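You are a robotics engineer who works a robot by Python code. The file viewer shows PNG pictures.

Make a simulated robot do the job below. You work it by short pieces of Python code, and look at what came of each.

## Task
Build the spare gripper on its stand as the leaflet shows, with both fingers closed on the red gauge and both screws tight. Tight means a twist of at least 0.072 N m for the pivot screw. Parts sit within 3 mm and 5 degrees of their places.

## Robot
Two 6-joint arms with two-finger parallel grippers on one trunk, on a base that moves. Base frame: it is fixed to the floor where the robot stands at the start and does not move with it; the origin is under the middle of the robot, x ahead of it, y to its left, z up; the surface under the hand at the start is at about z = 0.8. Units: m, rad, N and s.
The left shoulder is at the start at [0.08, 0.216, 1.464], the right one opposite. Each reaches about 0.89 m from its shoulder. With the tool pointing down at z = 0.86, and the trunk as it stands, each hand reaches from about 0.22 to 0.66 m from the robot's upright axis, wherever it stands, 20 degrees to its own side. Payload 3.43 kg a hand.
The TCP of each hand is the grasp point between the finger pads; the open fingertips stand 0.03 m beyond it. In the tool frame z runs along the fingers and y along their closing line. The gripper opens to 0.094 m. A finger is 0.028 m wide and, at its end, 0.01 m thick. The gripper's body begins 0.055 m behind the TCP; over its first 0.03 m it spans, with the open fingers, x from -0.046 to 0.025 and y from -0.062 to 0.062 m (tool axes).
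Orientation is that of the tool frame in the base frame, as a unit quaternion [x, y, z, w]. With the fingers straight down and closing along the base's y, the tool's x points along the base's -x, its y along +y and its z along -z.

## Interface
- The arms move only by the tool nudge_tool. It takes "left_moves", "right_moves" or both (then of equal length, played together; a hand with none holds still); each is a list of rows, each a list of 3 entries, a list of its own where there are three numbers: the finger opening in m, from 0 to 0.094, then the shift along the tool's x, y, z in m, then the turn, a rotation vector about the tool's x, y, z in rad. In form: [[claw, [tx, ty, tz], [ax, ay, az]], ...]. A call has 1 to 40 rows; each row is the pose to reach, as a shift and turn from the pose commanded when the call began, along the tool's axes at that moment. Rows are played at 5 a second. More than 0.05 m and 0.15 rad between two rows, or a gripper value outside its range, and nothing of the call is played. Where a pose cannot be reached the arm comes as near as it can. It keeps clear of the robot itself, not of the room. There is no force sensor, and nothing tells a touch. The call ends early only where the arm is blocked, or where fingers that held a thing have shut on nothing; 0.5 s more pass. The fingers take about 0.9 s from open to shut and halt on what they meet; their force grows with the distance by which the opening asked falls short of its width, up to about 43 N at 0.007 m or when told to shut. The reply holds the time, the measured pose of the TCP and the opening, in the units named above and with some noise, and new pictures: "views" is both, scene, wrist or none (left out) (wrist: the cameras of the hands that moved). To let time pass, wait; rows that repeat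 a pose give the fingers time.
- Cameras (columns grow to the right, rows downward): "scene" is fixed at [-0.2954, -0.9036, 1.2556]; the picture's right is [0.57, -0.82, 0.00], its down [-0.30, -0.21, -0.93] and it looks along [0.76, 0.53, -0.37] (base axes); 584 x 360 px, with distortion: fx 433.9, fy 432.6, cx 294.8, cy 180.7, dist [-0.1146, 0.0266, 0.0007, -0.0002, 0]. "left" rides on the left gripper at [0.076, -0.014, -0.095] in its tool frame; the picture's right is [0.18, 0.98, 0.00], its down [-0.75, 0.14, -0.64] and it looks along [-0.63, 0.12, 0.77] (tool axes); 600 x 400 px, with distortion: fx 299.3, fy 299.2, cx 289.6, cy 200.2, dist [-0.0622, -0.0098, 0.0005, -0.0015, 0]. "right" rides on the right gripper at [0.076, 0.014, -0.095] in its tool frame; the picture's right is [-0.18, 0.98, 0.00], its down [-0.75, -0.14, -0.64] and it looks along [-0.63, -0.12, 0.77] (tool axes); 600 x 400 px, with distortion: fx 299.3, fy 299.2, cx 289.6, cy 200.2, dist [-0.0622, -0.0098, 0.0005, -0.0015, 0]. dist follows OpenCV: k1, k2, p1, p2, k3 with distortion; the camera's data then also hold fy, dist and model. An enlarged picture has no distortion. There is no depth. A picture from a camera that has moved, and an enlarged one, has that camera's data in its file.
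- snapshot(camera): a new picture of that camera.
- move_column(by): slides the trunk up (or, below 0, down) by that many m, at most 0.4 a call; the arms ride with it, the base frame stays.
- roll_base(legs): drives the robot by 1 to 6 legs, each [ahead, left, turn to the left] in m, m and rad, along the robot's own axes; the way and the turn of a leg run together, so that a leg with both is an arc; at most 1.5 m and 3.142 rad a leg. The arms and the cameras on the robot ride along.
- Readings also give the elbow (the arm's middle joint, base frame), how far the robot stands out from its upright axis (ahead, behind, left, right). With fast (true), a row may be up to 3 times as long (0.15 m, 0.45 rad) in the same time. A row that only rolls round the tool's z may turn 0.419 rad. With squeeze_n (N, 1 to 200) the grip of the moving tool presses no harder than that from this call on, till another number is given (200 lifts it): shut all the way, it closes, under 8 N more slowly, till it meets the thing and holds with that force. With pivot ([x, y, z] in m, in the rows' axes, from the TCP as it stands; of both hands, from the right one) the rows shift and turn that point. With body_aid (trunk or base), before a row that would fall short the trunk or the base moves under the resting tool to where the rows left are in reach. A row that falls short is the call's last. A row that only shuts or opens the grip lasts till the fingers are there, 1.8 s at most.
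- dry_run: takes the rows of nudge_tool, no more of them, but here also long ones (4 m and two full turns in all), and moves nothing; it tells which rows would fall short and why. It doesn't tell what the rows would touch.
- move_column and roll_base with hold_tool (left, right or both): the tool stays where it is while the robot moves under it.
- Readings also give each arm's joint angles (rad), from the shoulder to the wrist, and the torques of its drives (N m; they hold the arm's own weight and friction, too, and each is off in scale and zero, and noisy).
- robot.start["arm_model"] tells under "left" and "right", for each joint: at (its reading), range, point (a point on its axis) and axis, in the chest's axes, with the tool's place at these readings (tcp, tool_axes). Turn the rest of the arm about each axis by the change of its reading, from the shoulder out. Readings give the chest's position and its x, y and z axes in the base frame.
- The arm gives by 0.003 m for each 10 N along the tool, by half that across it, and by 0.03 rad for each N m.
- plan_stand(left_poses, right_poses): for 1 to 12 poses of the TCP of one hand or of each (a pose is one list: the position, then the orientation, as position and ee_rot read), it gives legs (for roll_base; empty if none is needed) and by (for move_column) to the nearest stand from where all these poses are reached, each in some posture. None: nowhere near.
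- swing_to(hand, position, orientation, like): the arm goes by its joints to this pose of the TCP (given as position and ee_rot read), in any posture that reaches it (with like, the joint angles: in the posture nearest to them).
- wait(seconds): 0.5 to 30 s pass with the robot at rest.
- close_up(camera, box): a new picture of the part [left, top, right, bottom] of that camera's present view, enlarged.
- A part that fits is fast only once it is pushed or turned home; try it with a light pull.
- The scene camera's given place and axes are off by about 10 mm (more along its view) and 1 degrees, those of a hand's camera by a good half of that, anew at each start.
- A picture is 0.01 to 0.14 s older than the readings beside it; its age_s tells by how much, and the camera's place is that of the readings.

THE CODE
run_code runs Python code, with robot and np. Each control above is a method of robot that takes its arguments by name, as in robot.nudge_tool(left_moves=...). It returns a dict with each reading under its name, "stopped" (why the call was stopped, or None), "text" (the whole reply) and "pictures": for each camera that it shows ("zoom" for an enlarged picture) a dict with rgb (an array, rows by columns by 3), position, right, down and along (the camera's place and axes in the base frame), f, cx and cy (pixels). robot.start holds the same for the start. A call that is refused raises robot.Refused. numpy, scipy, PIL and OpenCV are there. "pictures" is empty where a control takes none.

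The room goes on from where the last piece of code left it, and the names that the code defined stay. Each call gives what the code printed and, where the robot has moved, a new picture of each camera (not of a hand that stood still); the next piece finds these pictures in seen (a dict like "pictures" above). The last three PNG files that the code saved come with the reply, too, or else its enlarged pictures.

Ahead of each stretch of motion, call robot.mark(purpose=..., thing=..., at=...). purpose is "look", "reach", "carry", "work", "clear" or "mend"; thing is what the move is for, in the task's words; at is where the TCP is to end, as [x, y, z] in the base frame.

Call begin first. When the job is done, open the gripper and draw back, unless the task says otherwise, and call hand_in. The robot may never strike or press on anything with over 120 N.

Request:
begin()

```text
The code runs in /workdir/runs/start0.
time: 0.0
left_position: [0.5204, 0.1064, 1.0258]
left_ee_rot: [0.001, 1.0, 0.0, -0.001]
left_opening: 0.094
left_joint angles: [-0.241, 0.323, 0.0, 1.681, 0.0, -2.004, 0.241]
left_joint torques: [-0.46, 12.69, 0.54, 5.07, 0.0, 0.05, -0.02]
left_elbow: [0.2262, 0.178, 1.1321]
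right_position: [0.529, -0.3642, 1.0258]
right_ee_rot: [0.0, 1.0, 0.0, -0.001]
right_opening: 0.0939
right_joint angles: [0.318, 0.374, 0.0, 1.604, 0.0, -1.977, -0.318]
right_joint torques: [-0.15, 19.23, -0.22, 8.54, 0.03, 0.03, -0.04]
right_elbow: [0.2388, -0.2681, 1.1388]
trunk travel left (down, up): [-0.795, 0.045]
robot x, y, heading: [-0.0022, -0.0026, -0.001]
stands out: [0.579, 0.332, 0.304, 0.425]
chest position: [0.0018, 0.0004, 1.4632]
chest axes: [[1.0, 0.0, -0.0002], [0.0, 1.0, 0.0001], [0.0002, -0.0001, 1.0]]
at 0 s; pictures: scene, right, left
```

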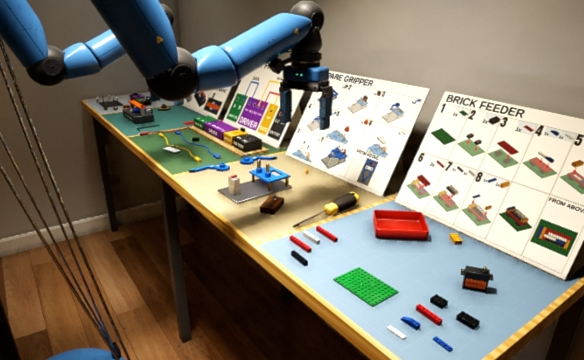

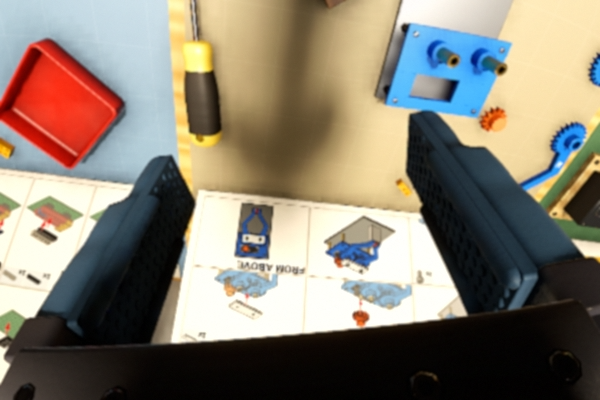

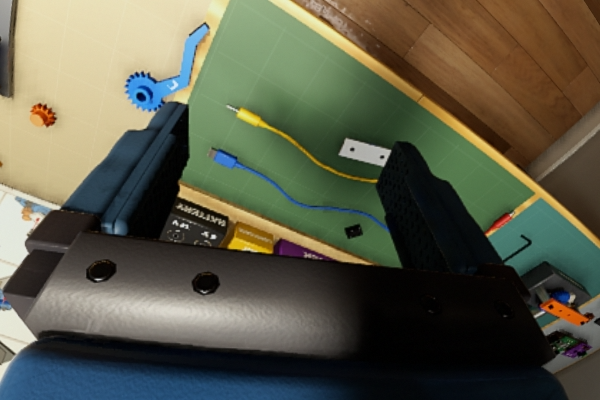

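```python
print(robot.start.keys())
print(robot.start['arm_model'])
for k,v in robot.start['pictures'].items():
    print(k,{a:b for a,b in v.items() if a!='rgb'})
from PIL import Image
def save(p,name):
    Image.fromarray(np.asarray(p['rgb']).astype('uint8')).save(name)
r=robot.close_up(camera='scene',box=[280,60,440,200]); print(r['text']); save(r['pictures']['zoom'],'a.png'); print(r['pictures']['zoom']['rgb'].shape)
r=robot.close_up(camera='scene',box=[180,135,310,225]); save(r['pictures']['zoom'],'b.png')
r=robot.close_up(camera='scene',box=[250,150,380,240]); save(r['pictures']['zoom'],'c.png')
```

```text
dict_keys(['stopped', 'text', 'time', 'left_position', 'left_ee_rot', 'left_opening', 'left_joint angles', 'left_joint torques', 'left_elbow', 'right_position', 'right_ee_rot', 'right_opening', 'right_joint angles', 'right_joint torques', 'right_elbow', 'trunk travel left (down, up)', 'robot x, y, heading', 'stands out', 'chest position', 'chest axes', 'pictures', 'arm_model'])
{'left': {'at': [-0.24138, 0.32271, 0.0, 1.68058, 0.0, -2.00329, 0.24138], 'range': [[-1.8675, 1.8675], [-1.15192, 2.16421], [0.0, 0.0], [0.03491, 2.56563], [-2.86234, 2.86234], [-2.00713, 2.00713], [-3.00197, 3.00197]], 'point': [[0.0796, 0.2157, 0.1021], [0.0796, 0.2157, 0.0002], [0.1131, 0.2075, -0.1029], [0.2254, 0.1798, -0.3317], [0.3301, 0.154, -0.3227], [0.5204, 0.1072, -0.2321], [0.5204, 0.1072, -0.3021]], 'axis': [[-0.0002, 0.0001, 1.0], [-0.2391, -0.971, 0.0], [0.0, 0.0, 0.0], [-0.2391, -0.971, 0.0], [-0.8814, 0.217, -0.4195], [-0.2391, -0.971, -0.0001], [-0.0003, 0.0, 1.0]], 'slides': [False, False, False, False, False, False, False], 'tcp': [0.5205, 0.1072, -0.4371], 'tool_axes': [[-1.0, 0.0, -0.0003], [0.0, 1.0, 0.0], [0.0003, 0.0, -1.0]]}, 'right': {'at': [0.31748, 0.3735,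 0.0, 1.60361, 0.0, -1.97711, -0.31748], 'range': [[-1.8675, 1.8675], [-1.15192, 2.16421], [0.0, 0.0], [0.03491, 2.56563], [-2.86234, 2.86234], [-2.00713, 2.00713], [-3.00197, 3.00197]], 'point': [[0.0796, -0.2155, 0.1021], [0.0796, -0.2155, 0.0002], [0.1173, -0.2279, -0.101], [0.2381, -0.2676, -0.3237], [0.3406, -0.3013, -0.3175], [0.5291, -0.3633, -0.2321], [0.5291, -0.3633, -0.3021]], 'axis': [[0.0002, -0.0001, -1.0], [-0.3122, -0.95, 0.0], [0.0, 0.0, 0.0], [-0.3122, -0.95, 0.0], [0.8726, -0.2868, 0.3954], [-0.3123, -0.95, 0.0001], [0.0002, -0.0001, -1.0]], 'slides': [False, False, False, False, False, False, False], 'tcp': [0.5291, -0.3633, -0.4371], 'tool_axes': [[-1.0, 0.0001, -0.0002], [0.0001, 1.0, -0.0001], [0.0002, -0.0001, -1.0]]}}
scene {'position': array([-0.2954, -0.9036,  1.2556]), 'right': array([ 0.5733, -0.8193,  0.    ]), 'down': array([-0.3044, -0.213 , -0.9284]), 'along': array([ 0.7607,  0.5323, -0.3715]), 'f': 433.9, 'cx': 294.8, 'cy': 180.7, 'fy': 432.6, 'dist': array([-0.1146,  0.0266,  0.0007, -0.0002,  0.    ]), 'model': 'radial', 'age_s': 0.137}
right {'position': array([ 0.4538, -0.3489,  1.1207]), 'right': array([ 1.842e-01,  9.829e-01, -1.000e-04]), 'down': array([ 0.7539, -0.1412,  0.6416]), 'along': array([ 0.6306, -0.1183, -0.767 ]), 'f': 299.3, 'cx': 289.6, 'cy': 200.2, 'fy': 299.2, 'dist': array([-0.0622, -0.0098,  0.0005, -0.0015,  0.    ]), 'model': 'radial', 'age_s': 0.138}
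left {'position': array([0.4446, 0.0942, 1.1188]), 'right': array([-0.186 ,  0.9825,  0.0017]), 'down': array([0.7539, 0.1416, 0.6416]), 'along': array([ 0.6301,  0.1206, -0.7671]), 'f': 299.3, 'cx': 289.6, 'cy': 200.2, 'fy': 299.2, 'dist': array([-0.0622, -0.0098,  0.0005, -0.0015,  0.    ]), 'model': 'radial', 'age_s': 0.128}
2.50 times; it has an f, cx and cy of its own
(359, 584, 3)
at 0 s; pictures: a.png, b.png, c.png
```

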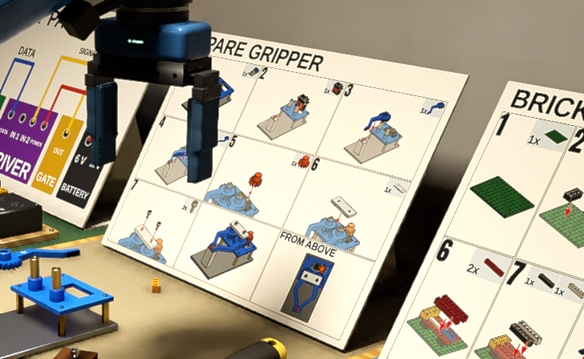

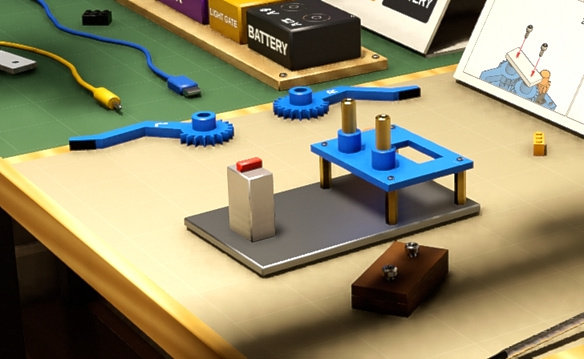

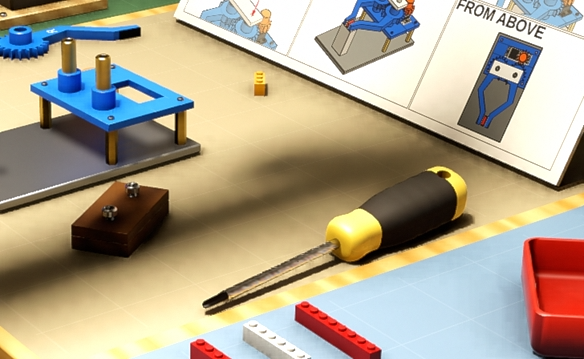

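```python
import cv2
def zoom(cam,box):
    r=robot.close_up(camera=cam,box=[float(b) for b in box]); return r['pictures']['zoom']
def zc(cam,cx,cy,w):
    h=w*(360/584 if cam=='scene' else 400/600)
    return zoom(cam,[cx-w/2,cy-h/2,cx+w/2,cy+h/2])
def mosaic(ps,name,cols=2,scale=1):
    ims=[np.asarray(p['rgb'] if isinstance(p,dict) else p).astype('uint8') for p in ps]
    H=max(i.shape[0] for i in ims);W=max(i.shape[1] for i in ims)
    rows=(len(ims)+cols-1)//cols
    M=np.zeros((rows*H,cols*W,3),'uint8')
    for k,i in enumerate(ims): M[(k//cols)*H:(k//cols)*H+i.shape[0],(k%cols)*W:(k%cols)*W+i.shape[1]]=i
    if scale!=1: M=cv2.resize(M,None,fx=scale,fy=scale,interpolation=cv2.INTER_CUBIC)
    Image.fromarray(M).save(name)
mosaic([zc('scene',345,100,70),zc('scene',390,110,70),zc('scene',325,130,70),zc('scene',365,140,70)],'a.png')
mosaic([zc('scene',305,152,60),zc('scene',340,158,60),zc('scene',370,170,60),zc('scene',225,120,130)],'b.png')
mosaic([zc('scene',130,110,100),zc('scene',180,145,100),zc('scene',430,225,130),zc('scene',450,295,130)],'c.png')
```

```text
at 0 s; pictures: a.png, b.png, c.png
```

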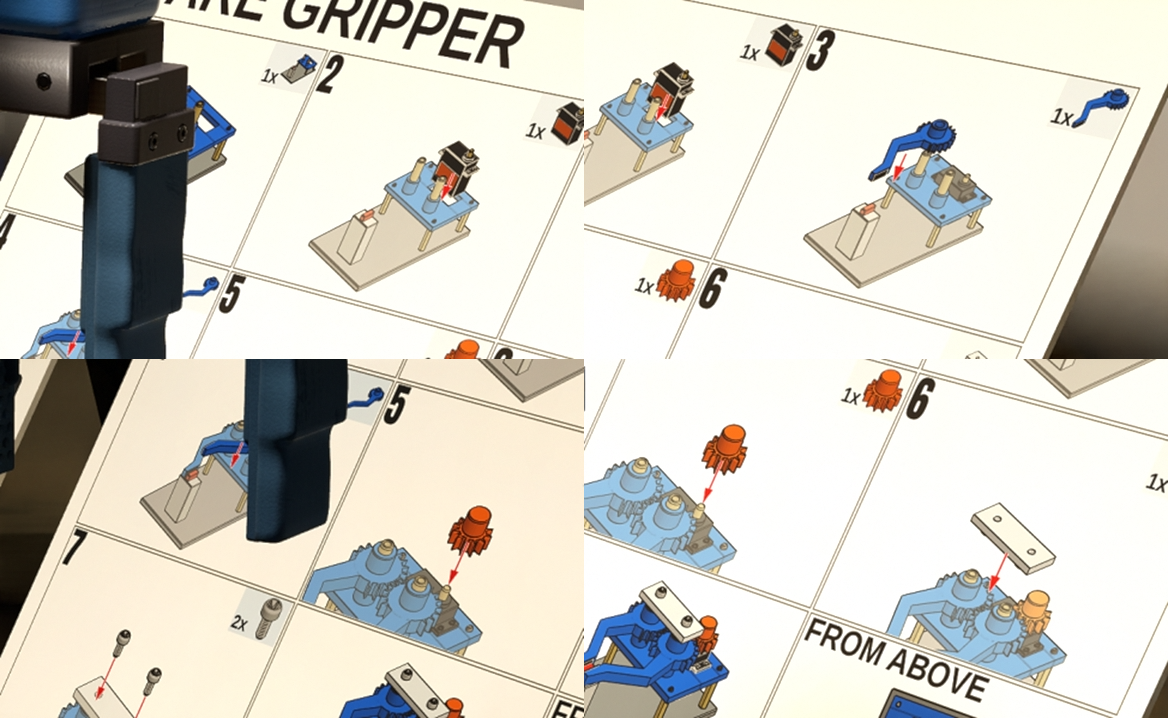

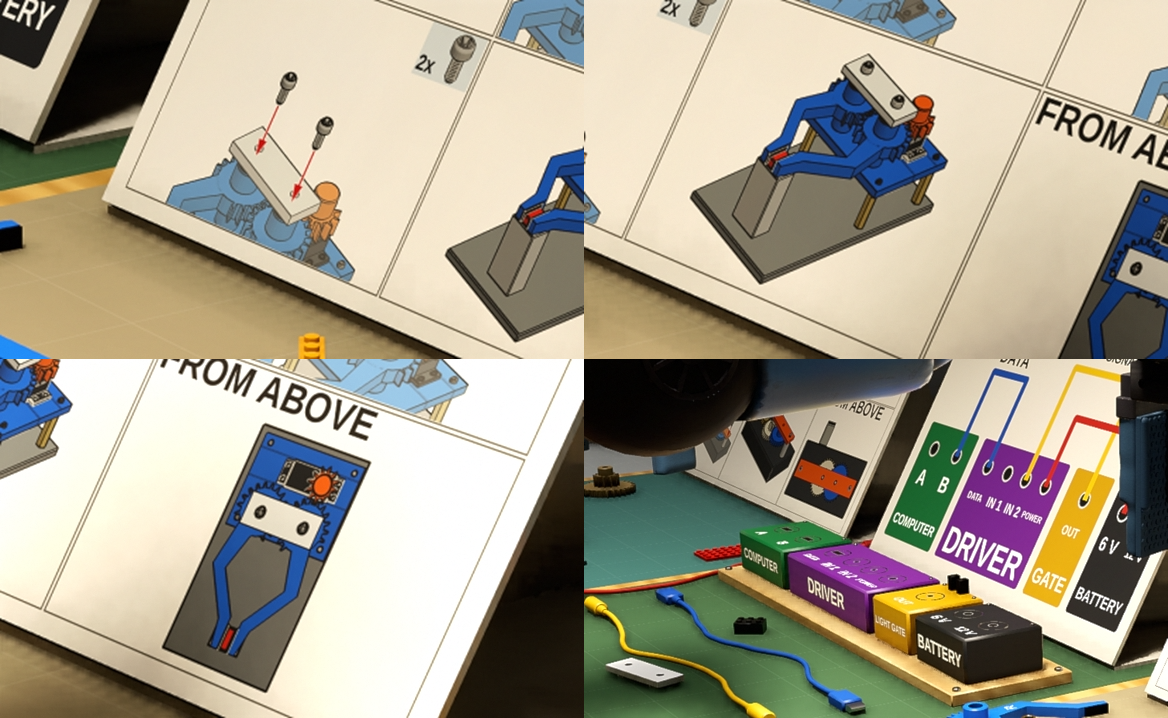

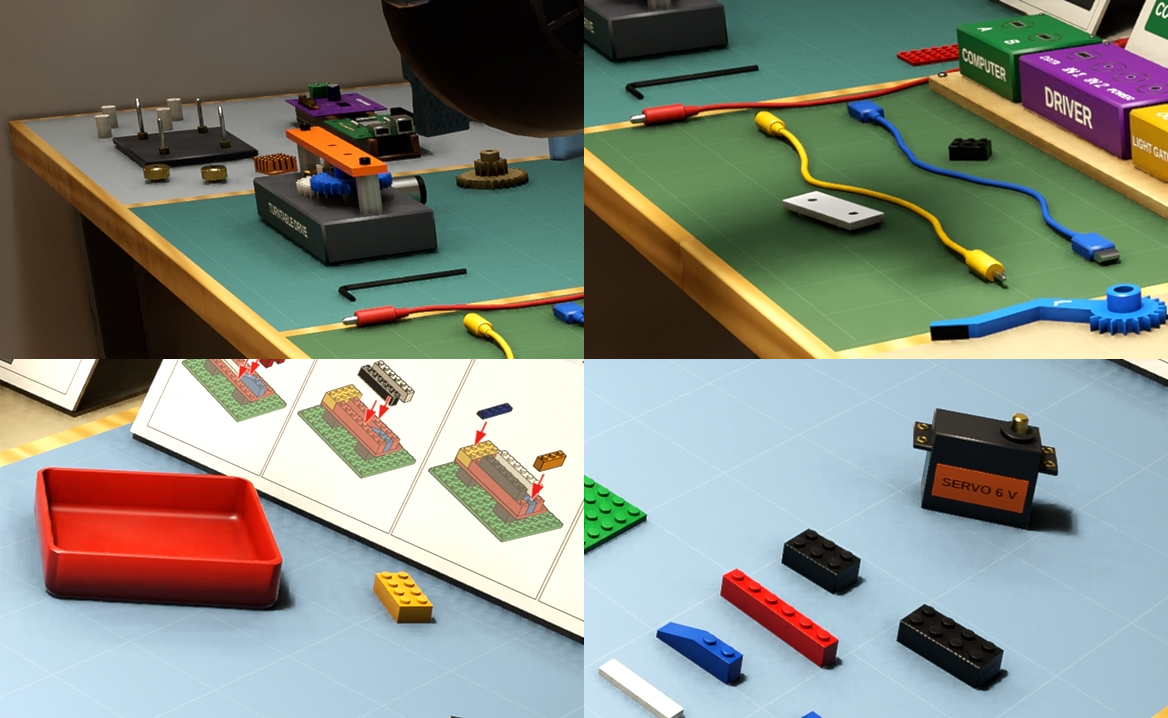

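```python
Z={}
Z['r_stand']=zc('right',450,70,200); Z['r_above']=zc('right',255,230,100); Z['r_iso']=zc('right',358,245,100); Z['r_sd']=zc('right',205,80,240)
mosaic([Z['r_stand'],Z['r_above'],Z['r_iso'],Z['r_sd']],'a.png')
Z['r_pin']=zc('right',494,120,100);Z['r_R']=zc('right',540,155,120);Z['l_L']=zc('left',168,68,150);Z['l_pin']=zc('left',50,115,100)
mosaic([Z['r_pin'],Z['r_R'],Z['l_L'],Z['l_pin']],'b.png')
Z['l_br']=zc('left',365,152,100)
mosaic([Z['l_br'],zc('right',245,295,120),zc('right',375,300,120),zc('right',465,60,100)],'c.png')
print({a:b for a,b in Z['l_br'].items() if a!='rgb'})
```

```text
{'position': array([0.4446, 0.0942, 1.1188]), 'right': array([-0.186 ,  0.9825,  0.0017]), 'down': array([0.7539, 0.1416, 0.6416]), 'along': array([ 0.6301,  0.1206, -0.7671]), 'f': 1739.8, 'cx': -145.6, 'cy': 482.5, 'age_s': 0.128}
at 0 s; pictures: a.png, b.png, c.png
```

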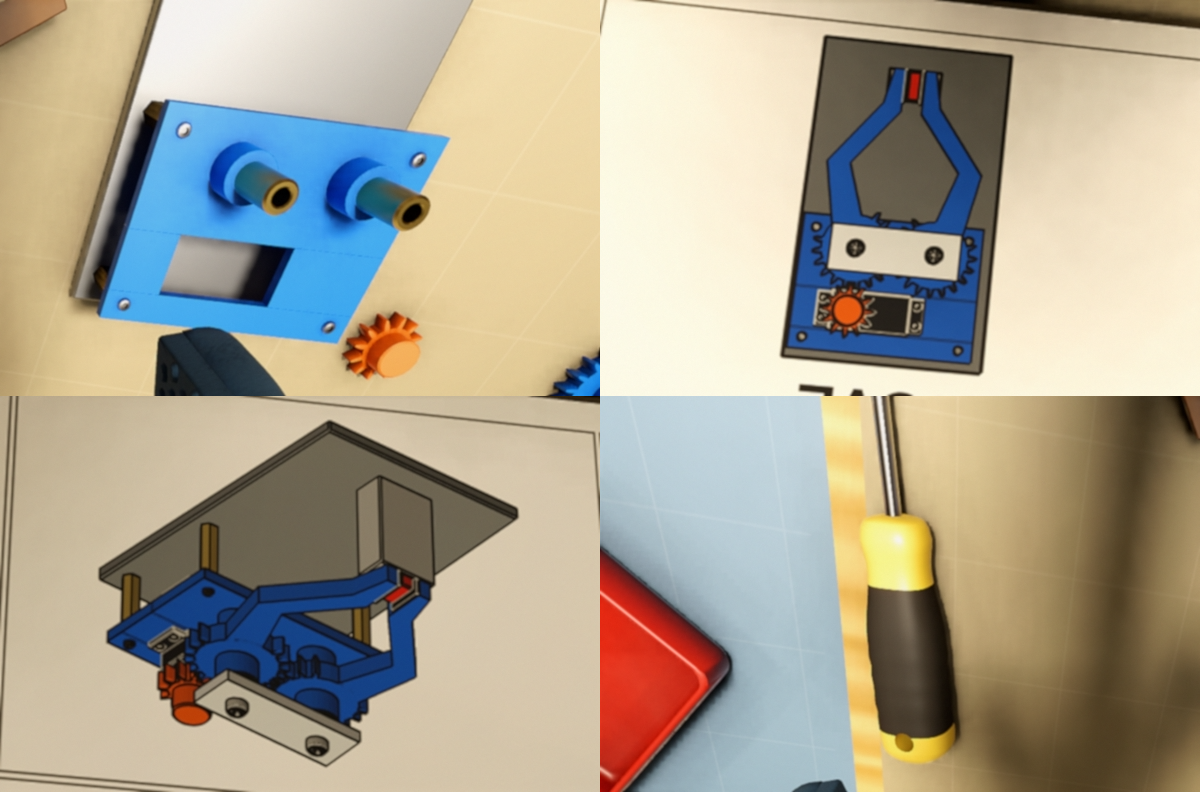

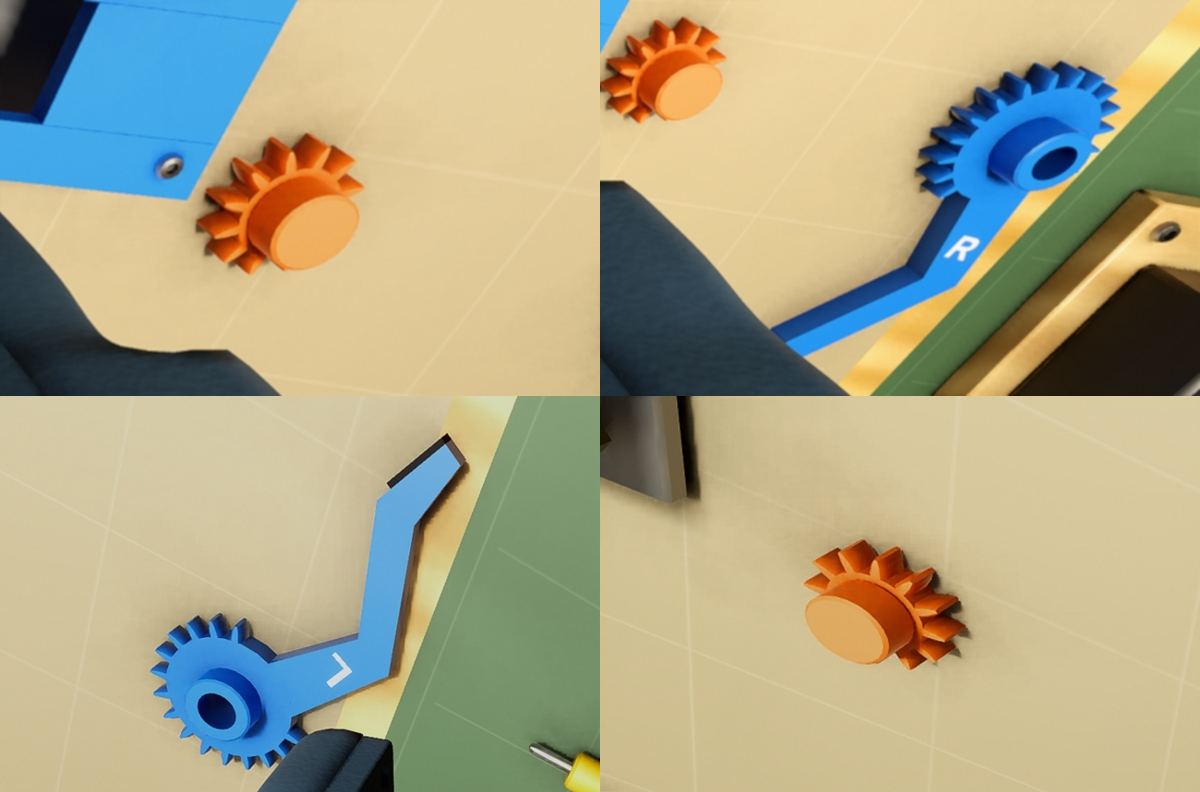

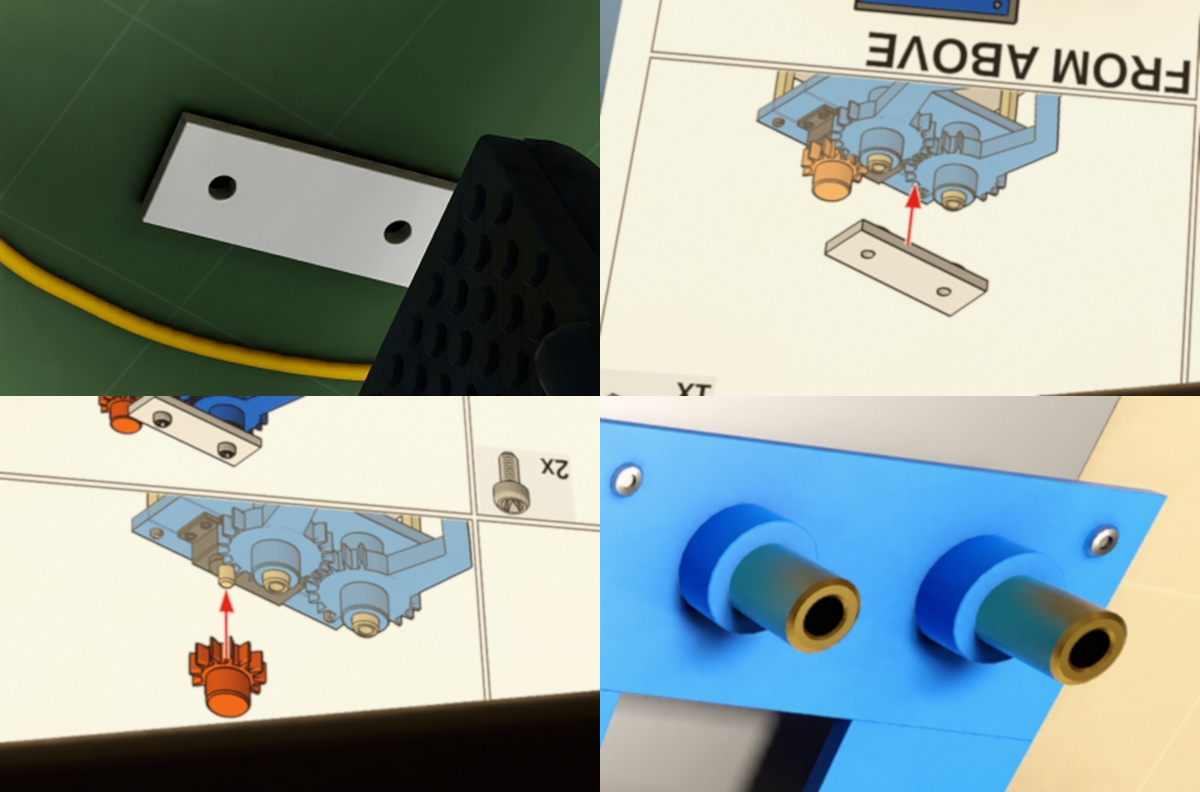

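```python
for i in range(3):
    r=robot.snapshot(camera='right'); print(r['text']); print({k:v for k,v in r.items() if k not in('pictures','text')}); p=r['pictures']['right']; print(p['position'],p['right'],p['along'])
r=robot.dry_run(right_moves=[[0.094,[0,0,0],[0,0,0]]]); print(r)
print([m for m in dir(robot) if not m.startswith('_')])
import time
```

```text
taken
{'stopped': None, 'taken': ''}
[ 0.4538 -0.3489  1.1207] [ 1.842e-01  9.829e-01 -1.000e-04] [ 0.6306 -0.1183 -0.767 ]
taken
{'stopped': None, 'taken': ''}
[ 0.4538 -0.3489  1.1207] [ 1.842e-01  9.829e-01 -1.000e-04] [ 0.6306 -0.1183 -0.767 ]
taken
{'stopped': None, 'taken': ''}
[ 0.4538 -0.3489  1.1207] [ 1.842e-01  9.829e-01 -1.000e-04] [ 0.6306 -0.1183 -0.767 ]
{'stopped': None, 'text': 'every row is in reach', 'every row is in reach': '', 'pictures': {}}
['Refused', 'start']
at 0 s; pictures: scene
```

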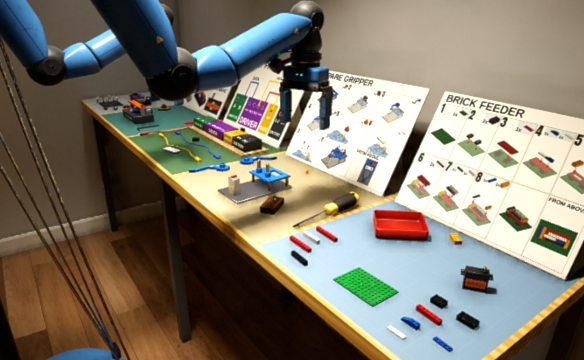

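```python
from scipy.spatial.transform import Rotation as Rot
from scipy.optimize import least_squares
np.set_printoptions(precision=4,suppress=True,linewidth=160)
def camR(p):
    M=np.stack([p['right'],p['down'],p['along']],1); U,_,Vt=np.linalg.svd(M); return U@Vt
def Kof(p): return np.array([[p['f'],0,p['cx']],[0,p.get('fy',p['f']),p['cy']],[0,0,1.]])
def nrm(p,uv):
    uv=np.asarray(uv,float).reshape(-1,2)
    if 'dist' in p: return cv2.undistortPoints(uv.reshape(-1,1,2),Kof(p),np.asarray(p['dist'])).reshape(-1,2)
    return (uv-[p['cx'],p['cy']])/p['f']
def pose0(p): return np.asarray(p['position'],float),camR(p)
posef=pose0
def ray(p,uv):
    c,R=posef(p); n=nrm(p,uv)[0]; d=R@np.array([n[0],n[1],1]); return c,d/np.linalg.norm(d)
def onz(p,uv,z):
    c,d=ray(p,uv); return c+d*(z-c[2])/d[2]
def tri(*obs):
    A=np.zeros((3,3));b=np.zeros(3);rs=[ray(p,uv) for p,uv in obs]
    for c,d in rs: M=np.eye(3)-np.outer(d,d);A+=M;b+=M@c
    X=np.linalg.solve(A,b); return X,np.array([np.linalg.norm(np.cross(X-c,d)) for c,d in rs])
def proj(p,X):
    c,R=posef(p); X=np.asarray(X,float).reshape(-1,3); q=(X-c)@R
    if 'dist' in p: return cv2.projectPoints(q,np.zeros(3),np.zeros(3),Kof(p),np.asarray(p['dist']))[0].reshape(-1,2)
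    return q[:,:2]/q[:,2:]*p['f']+[p['cx'],p['cy']]
def grid(p,scale=2,step=50):
    im=cv2.resize(np.asarray(p['rgb'] if isinstance(p,dict) else p).astype('uint8'),None,fx=scale,fy=scale,interpolation=cv2.INTER_CUBIC)
    return im
def show(p,name,scale=2): Image.fromarray(grid(p,scale)).save(name)
Z['s_stand']=zc('scene',255,180,90); Z['s_servo']=zc('scene',478,280,70); Z['s_blk']=zc('scene',272,203,60)
show(Z['s_stand'],'a.png');show(Z['s_servo'],'b.png');show(Z['s_blk'],'c.png')
for k in Z: print(k,Z[k]['f'],Z[k]['rgb'].shape)
print('pinion top',tri((Z['r_pin'],(315,231)),(Z['l_pin'],(247,233))))
```

```text
r_stand 733.8 (396, 600, 3)
r_above 1766.2 (396, 600, 3)
r_iso 1743.5 (396, 600, 3)
r_sd 670.5 (396, 600, 3)
r_pin 1519.8 (396, 600, 3)
r_R 1148.7 (396, 600, 3)
l_L 1056.9 (396, 600, 3)
l_pin 1430.2 (396, 600, 3)
l_br 1739.8 (396, 600, 3)
s_stand 2794.9 (359, 584, 3)
s_servo 3337.9 (359, 584, 3)
s_blk 4185.7 (359, 584, 3)
pinion top (array([ 0.6257, -0.151 ,  0.8299]), array([0.0036, 0.0036]))
at 0 s; pictures: a.png, b.png, c.png
```

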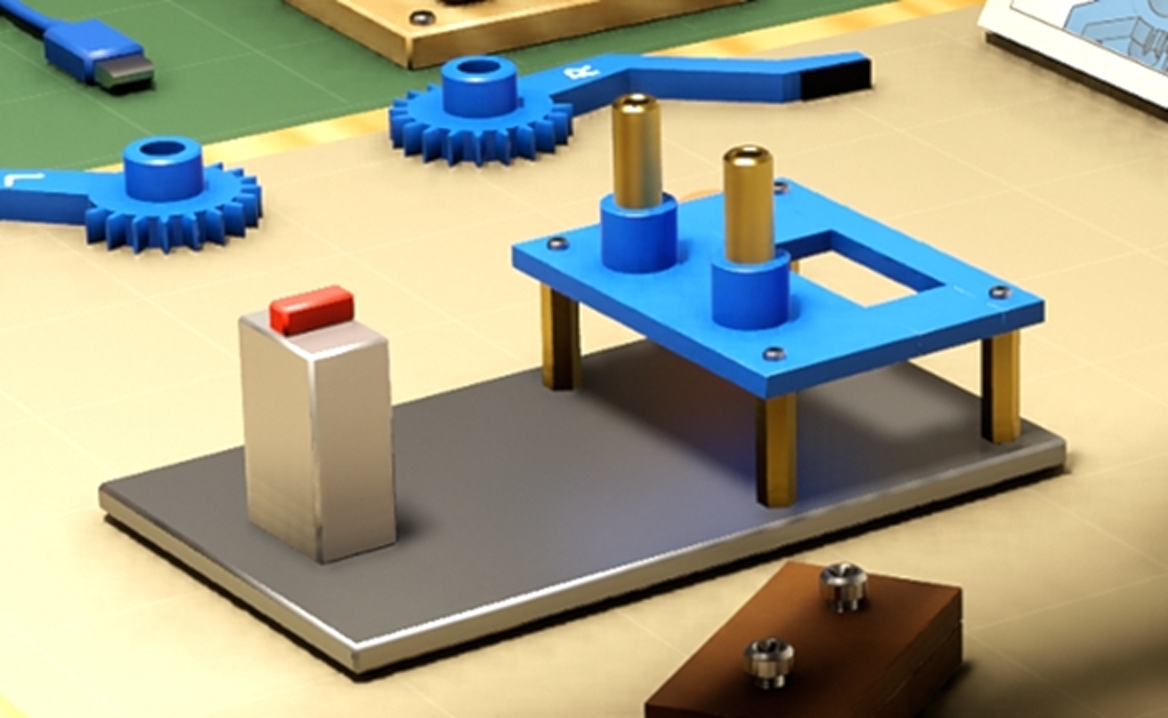

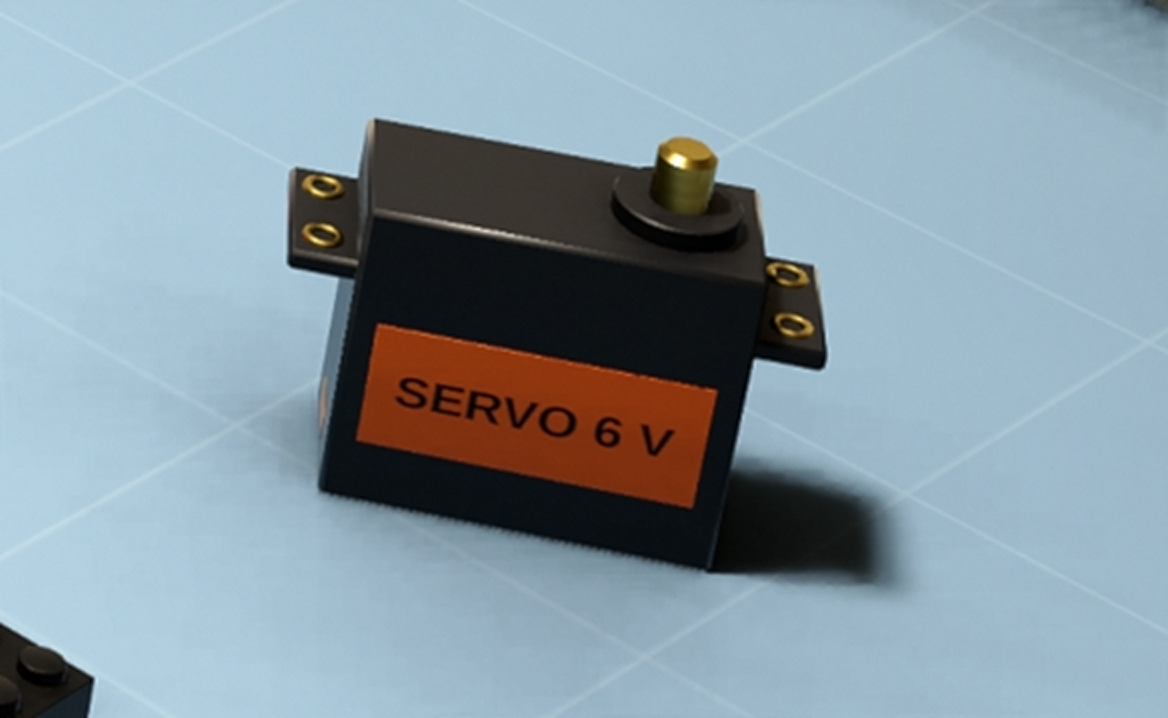

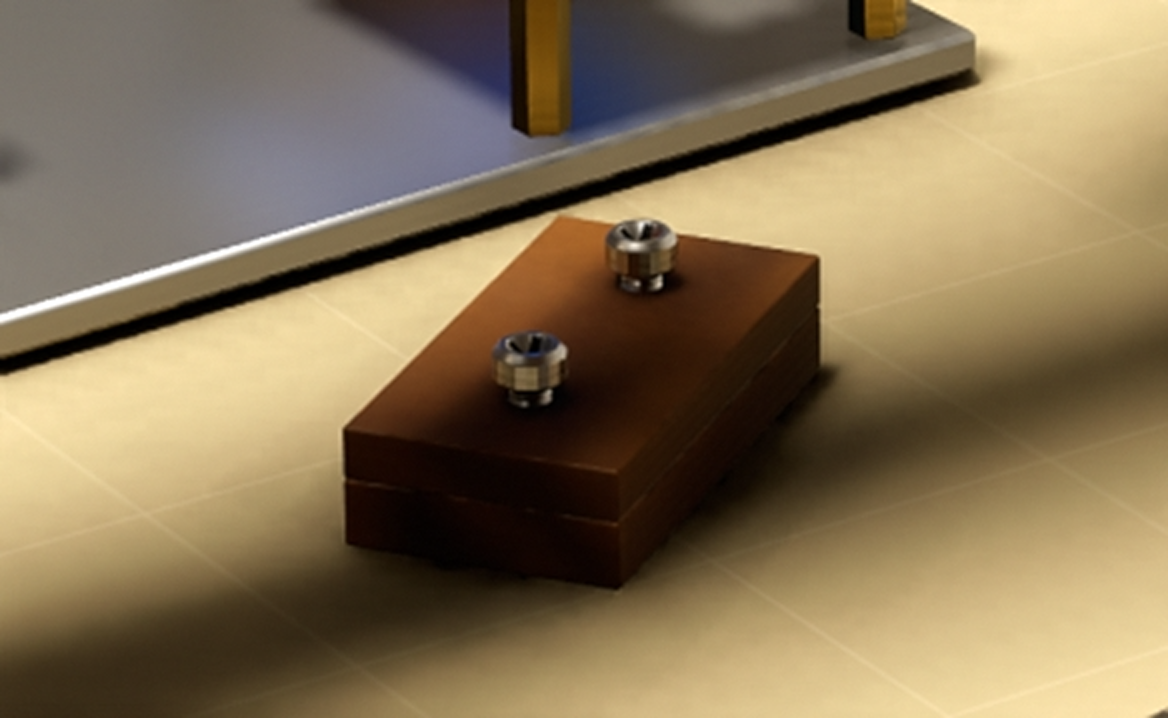

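```python
def h(u,v,s=2): return ((u+0.5)/s-0.5,(v+0.5)/s-0.5)
pairs={'d_nr':((184,130),(773,353)),'d_nl':((419,160),(557,243)),'d_fl':((329,327),(779,186)),'d_fr':((124,304),(999,291)),'pR':((281,197),(749,149)),'pL':((411,213),(636,97)),'c_nr':((167,99),(767,378)),'c_nl':((449,138),(513,246)),'c_fr':((101,317),(1044,299))}
P={}
for k,(a,b) in pairs.items():
    P[k],e=tri((Z['r_stand'],a),(Z['s_stand'],h(*b))); print(k,P[k],e)
print(np.linalg.norm(P['pR']-P['pL']))
print('Rhub',tri((Z['r_R'],(454,162)),(Z['s_stand'],h(478,66))))
print('Lhub',tri((Z['l_L'],(216,315)),(Z['s_stand'],h(162,147))))
for uv in [(320,490),(711,571)]: print('servo base',onz(Z['s_servo'],h(*uv),0.8))
for uv in [(347,543),(621,588),(820,368)]: print('block',onz(Z['s_blk'],h(*uv),0.8))
for uv in [(105,520),(358,682),(1063,472)]: print('base',onz(Z['s_stand'],h(*uv),0.8))
for uv in [(222,187),(398,232)]: print('bridge',onz(Z['l_br'],uv,0.81))
S0=robot.start['pictures']['scene']
for n,uv in dict(tip=(294,226),end=(355,197),edge1=(170,178),edge2=(380,358),leaf1=(287,153),leaf2=(381,195),leaf3=(395,201),leaf4=(575,281)).items(): print(n,onz(S0,uv,0.8))
```

```text
d_nr [ 0.5222 -0.2513  0.8414] [0.0001 0.0001]
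d_nl [ 0.5471 -0.1721  0.8408] [0.0013 0.0013]
d_fl [ 0.6048 -0.1877  0.8394] [0.0004 0.0004]
d_fr [ 0.579  -0.2674  0.8405] [0.001 0.001]
pR [ 0.5382 -0.2329  0.8766] [0.0006 0.0006]
pL [ 0.5508 -0.1925  0.8764] [0.001 0.001]
c_nr [ 0.5121 -0.2575  0.8408] [0.0002 0.0002]
c_nl [ 0.5421 -0.1639  0.8401] [0.0016 0.0016]
c_fr [ 0.5833 -0.2758  0.8392] [0.0009 0.0009]
0.04232866762029915
Rhub (array([ 0.6826, -0.0305,  0.8159]), array([0.0022, 0.0022]))
Lhub (array([ 0.5779, -0.0306,  0.8256]), array([0.0021, 0.0021]))
servo base [ 0.385  -0.7885  0.8   ]
servo base [ 0.3946 -0.8277  0.8   ]
block [ 0.4214 -0.2996  0.8   ]
block [ 0.4309 -0.335   0.8   ]
block [ 0.4965 -0.3171  0.8   ]
base [ 0.4519 -0.1311  0.8   ]
base [ 0.4229 -0.2267  0.8   ]
base [ 0.5855 -0.2777  0.8   ]
bridge [0.6078 0.2015 0.81  ]
bridge [0.6112 0.2406 0.81  ]
tip [ 0.4118 -0.4066  0.8   ]
end [ 0.6335 -0.4438  0.8   ]
edge1 [0.4475 0.0578 0.8   ]
edge2 [ 0.1527 -0.737   0.8   ]
leaf1 [ 0.8287 -0.0849  0.8   ]
leaf2 [ 0.6842 -0.494   0.8   ]
leaf3 [ 0.6695 -0.5396  0.8   ]
leaf4 [ 0.5248 -0.9633  0.8   ]
at 0 s; pictures: none, as the robot has not moved
```

```python
print('leg',onz(S0,(186,340),0.0))
def quat(yaw): return (Rot.from_euler('z',yaw,degrees=True)*Rot.from_quat([0,1,0,0])).as_quat().tolist()
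L=[[0.578,-0.03,0.845]+quat(0),[0.683,-0.03,0.845]+quat(60),[0.61,0.22,0.835]+quat(0),[0.545,-0.21,0.89]+quat(-17),[0.545,-0.21,0.98]+quat(-17),[0.626,-0.151,0.845]+quat(-17)]
R=[[0.40,-0.81,0.86]+quat(14),[0.575,-0.235,0.87]+quat(-17),[0.575,-0.235,0.98]+quat(-17),[0.455,-0.305,0.85]+quat(0)]
print(robot.plan_stand(left_poses=L,right_poses=R)['text'])
mosaic([zoom('scene',[0,180,292,360]),zoom('scene',[0,0,292,180]),zc('scene',305,100,110),zoom('scene',[292,180,584,360])],'a.png')
Z['r_f']=zoom('right',[100,80,500,347]); Z['s_fing']=zc('scene',305,108,75)
show(Z['s_fing'],'b.png')
```

```text
leg [0.5739 0.2496 0.    ]
legs: [[0.225, -0.15, 0.0], [0.0, 0.0, -0.262]]
by: 0.0
at 0 s; pictures: scene, a.png, b.png
```

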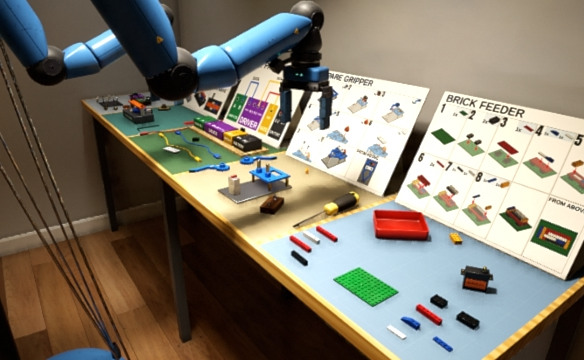

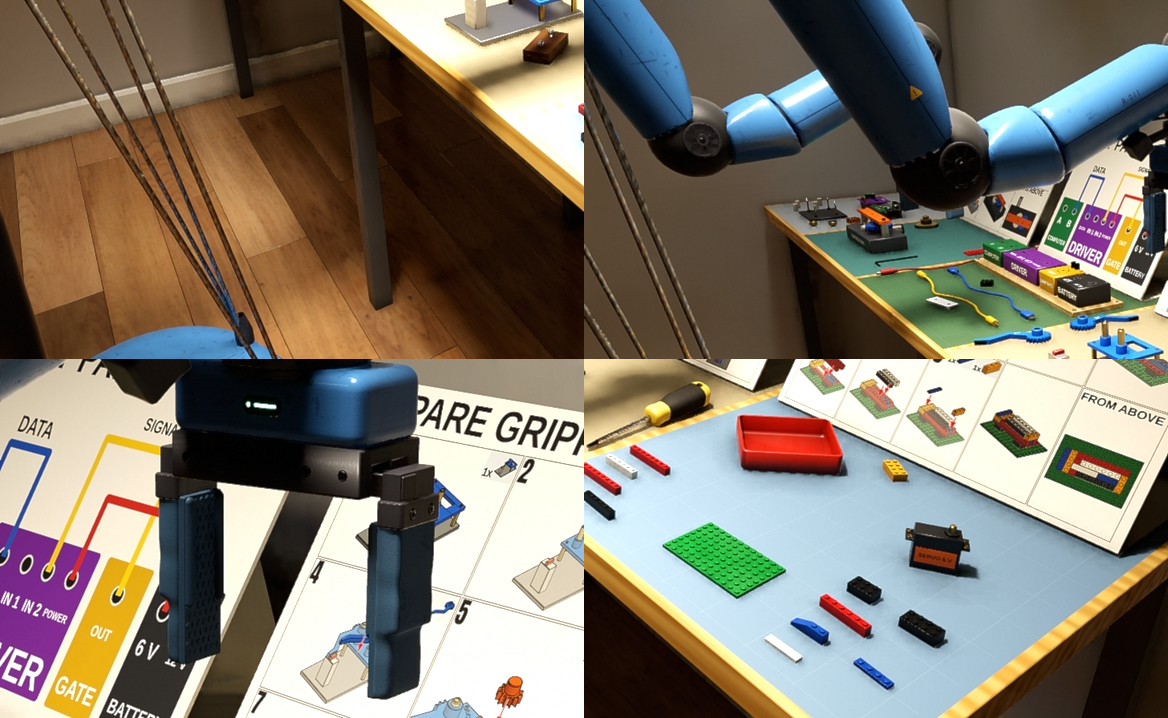

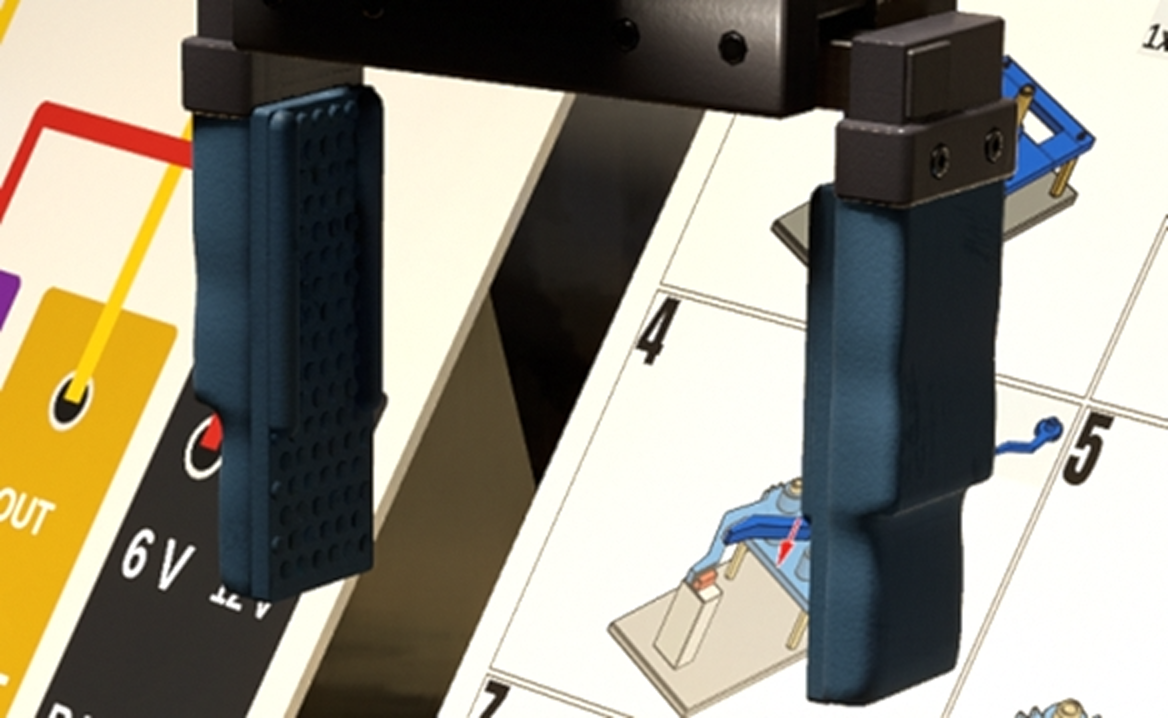

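```python
for uv in [(40,110),(70,200),(100,290),(113,342),(60,352),(3,320)]:
    c,d=ray(S0,uv)
    print(uv,[ (c+d*(y-c[1])/d[1]).round(3) for y in (-0.15,0,0.15)])
AM=robot.start['arm_model']
def fk(side,q):
    m=AM[side];R=np.eye(3);t=np.zeros(3)
    for i in range(7):
        a=np.array(m['axis'][i]); 
        if np.linalg.norm(a)<0.5: continue
        a=a/np.linalg.norm(a); p=np.array(m['point'][i]); Ri=Rot.from_rotvec(a*(q[i]-m['at'][i])).as_matrix()
        t=t+R@(p-Ri@p); R=R@Ri
    return R@np.array(m['tcp'])+t, R@np.array(m['tool_axes']).T
def reach(bx,by,hd):
    Rz=Rot.from_euler('z',hd,degrees=True).as_matrix()[:2,:2]
    for side,sy,pts in (('right',-0.2155,dict(servo=(0.40,-0.805),slot=(0.575,-0.235),pR=(0.538,-0.233),pL=(0.551,-0.193),screw=(0.445,-0.31),pin=(0.626,-0.151),sd=(0.57,-0.42))),('left',0.2157,dict(br=(0.61,0.22),L=(0.578,-0.03),R=(0.683,-0.03),pin=(0.626,-0.151),pR=(0.538,-0.233),pL=(0.551,-0.193),shaft=(0.57,-0.245),screw=(0.445,-0.31)))):
        s=Rz@[0.0796,sy]+[bx,by]
        print(side,{k:(round(np.linalg.norm(np.array(v)-s),3),round(np.degrees(np.arctan2(*(np.array(v)-s)[::-1])))) for k,v in pts.items()})
reach(0.075,-0.175,-10)
```

```text
(40, 110) [array([ 0.029, -0.15 ,  1.106]), array([0.094, 0.   , 1.076]), array([0.158, 0.15 , 1.046])]
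(70, 200) [array([ 0.05 , -0.15 ,  0.931]), array([0.119, 0.   , 0.866]), array([0.188, 0.15 , 0.801])]
(100, 290) [array([ 0.071, -0.15 ,  0.716]), array([0.144, 0.   , 0.608]), array([0.217, 0.15 , 0.501])]
(113, 342) [array([ 0.073, -0.15 ,  0.573]), array([0.147, 0.   , 0.437]), array([0.22 , 0.15 , 0.301])]
(60, 352) [array([-0.041, -0.15 ,  0.628]), array([0.01 , 0.   , 0.503]), array([0.061, 0.15 , 0.378])]
(3, 320) [array([-0.118, -0.15 ,  0.759]), array([-0.083,  0.   ,  0.66 ]), array([-0.048,  0.15 ,  0.561])]
right {'servo': (np.float64(0.494), -55), 'slot': (np.float64(0.488), 20), 'pR': (np.float64(0.454), 22), 'pL': (np.float64(0.482), 26), 'screw': (np.float64(0.341), 15), 'pin': (np.float64(0.568), 26), 'sd': (np.float64(0.454), -2)}
left {'br': (np.float64(0.463), 25), 'L': (np.float64(0.391), -8), 'R': (np.float64(0.495), -6), 'pin': (np.float64(0.469), -22), 'pR': (np.float64(0.432), -36), 'pL': (np.float64(0.42), -31), 'shaft': (np.float64(0.465), -35), 'screw': (np.float64(0.419), -53)}
at 0 s; pictures: none, as the robot has not moved
```

```python
import pickle,os
def stitch(cam,mag=4,box=None):
    base=robot.snapshot(camera=cam)['pictures'][cam]; H,W=base['rgb'].shape[:2]
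    if box is None: box=[0,0,W,H]
    w=W/mag;hh=H/mag
    nx=max(1,int(np.ceil((box[2]-box[0]-w)/(w*0.88)))+1); ny=max(1,int(np.ceil((box[3]-box[1]-hh)/(hh*0.88)))+1)
    tiles=[zoom(cam,[x,y,x+w,y+hh]) for y in np.linspace(box[1],max(box[1],box[3]-hh),ny) for x in np.linspace(box[0],max(box[0],box[2]-w),nx)]
    f=base['f']*mag; n=nrm(base,[(box[0],box[1]),(box[2],box[1]),(box[0],box[3]),(box[2],box[3])])
    lo=n.min(0);hi=n.max(0); cx,cy=-lo*f; WW,HH=((hi-lo)*f).astype(int)
    acc=np.zeros((HH,WW,3),np.float32);ws=np.zeros((HH,WW),np.float32)+1e-6
    for t in tiles:
        s=f/t['f']; M=np.array([[s,0,cx-s*t['cx']],[0,s,cy-s*t['cy']]])
        th,tw=t['rgb'].shape[:2]; wx=np.minimum(np.arange(tw)+1,tw-np.arange(tw));wy=np.minimum(np.arange(th)+1,th-np.arange(th))
        wt=np.clip(np.minimum.outer(wy,wx)-2,0,40).astype(np.float32)
        im=cv2.warpAffine(t['rgb'].astype(np.float32),M,(WW,HH),flags=cv2.INTER_CUBIC); wt=cv2.warpAffine(wt,M,(WW,HH))
        acc+=im*wt[...,None];ws+=wt
    out={k:base[k] for k in('position','right','down','along')}; out.update(f=f,cx=cx,cy=cy,rgb=np.clip(acc/ws[...,None],0,255).astype('uint8'),cam=cam,st=len(LOG)-1)
    return out
LOG=[{k:v for k,v in robot.start.items() if k not in('pictures','arm_model','text')}]
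for k in Z: Z[k]['cam']={'r':'right','l':'left','s':'scene'}[k[0]]; Z[k]['st']=0
def zoom(cam,box):
    p=robot.close_up(camera=cam,box=[float(b) for b in box])['pictures']['zoom']; p['cam']=cam;p['st']=len(LOG)-1; return p
t0=time.time(); Z['R0']=stitch('right');print(time.time()-t0); Z['L0']=stitch('left'); Z['S0']=stitch('scene',5,[140,90,584,360]);print(time.time()-t0)
show(Z['R0'],'a.png',1);show(Z['L0'],'b.png',1);show(Z['S0'],'c.png',1)
print([Z[k]['rgb'].shape for k in('R0','L0','S0')])
```

```text
13.179633855819702
36.28255867958069
[(2022, 2941, 3), (2022, 2941, 3), (1445, 2351, 3)]
at 0 s; pictures: none, as the robot has not moved
```

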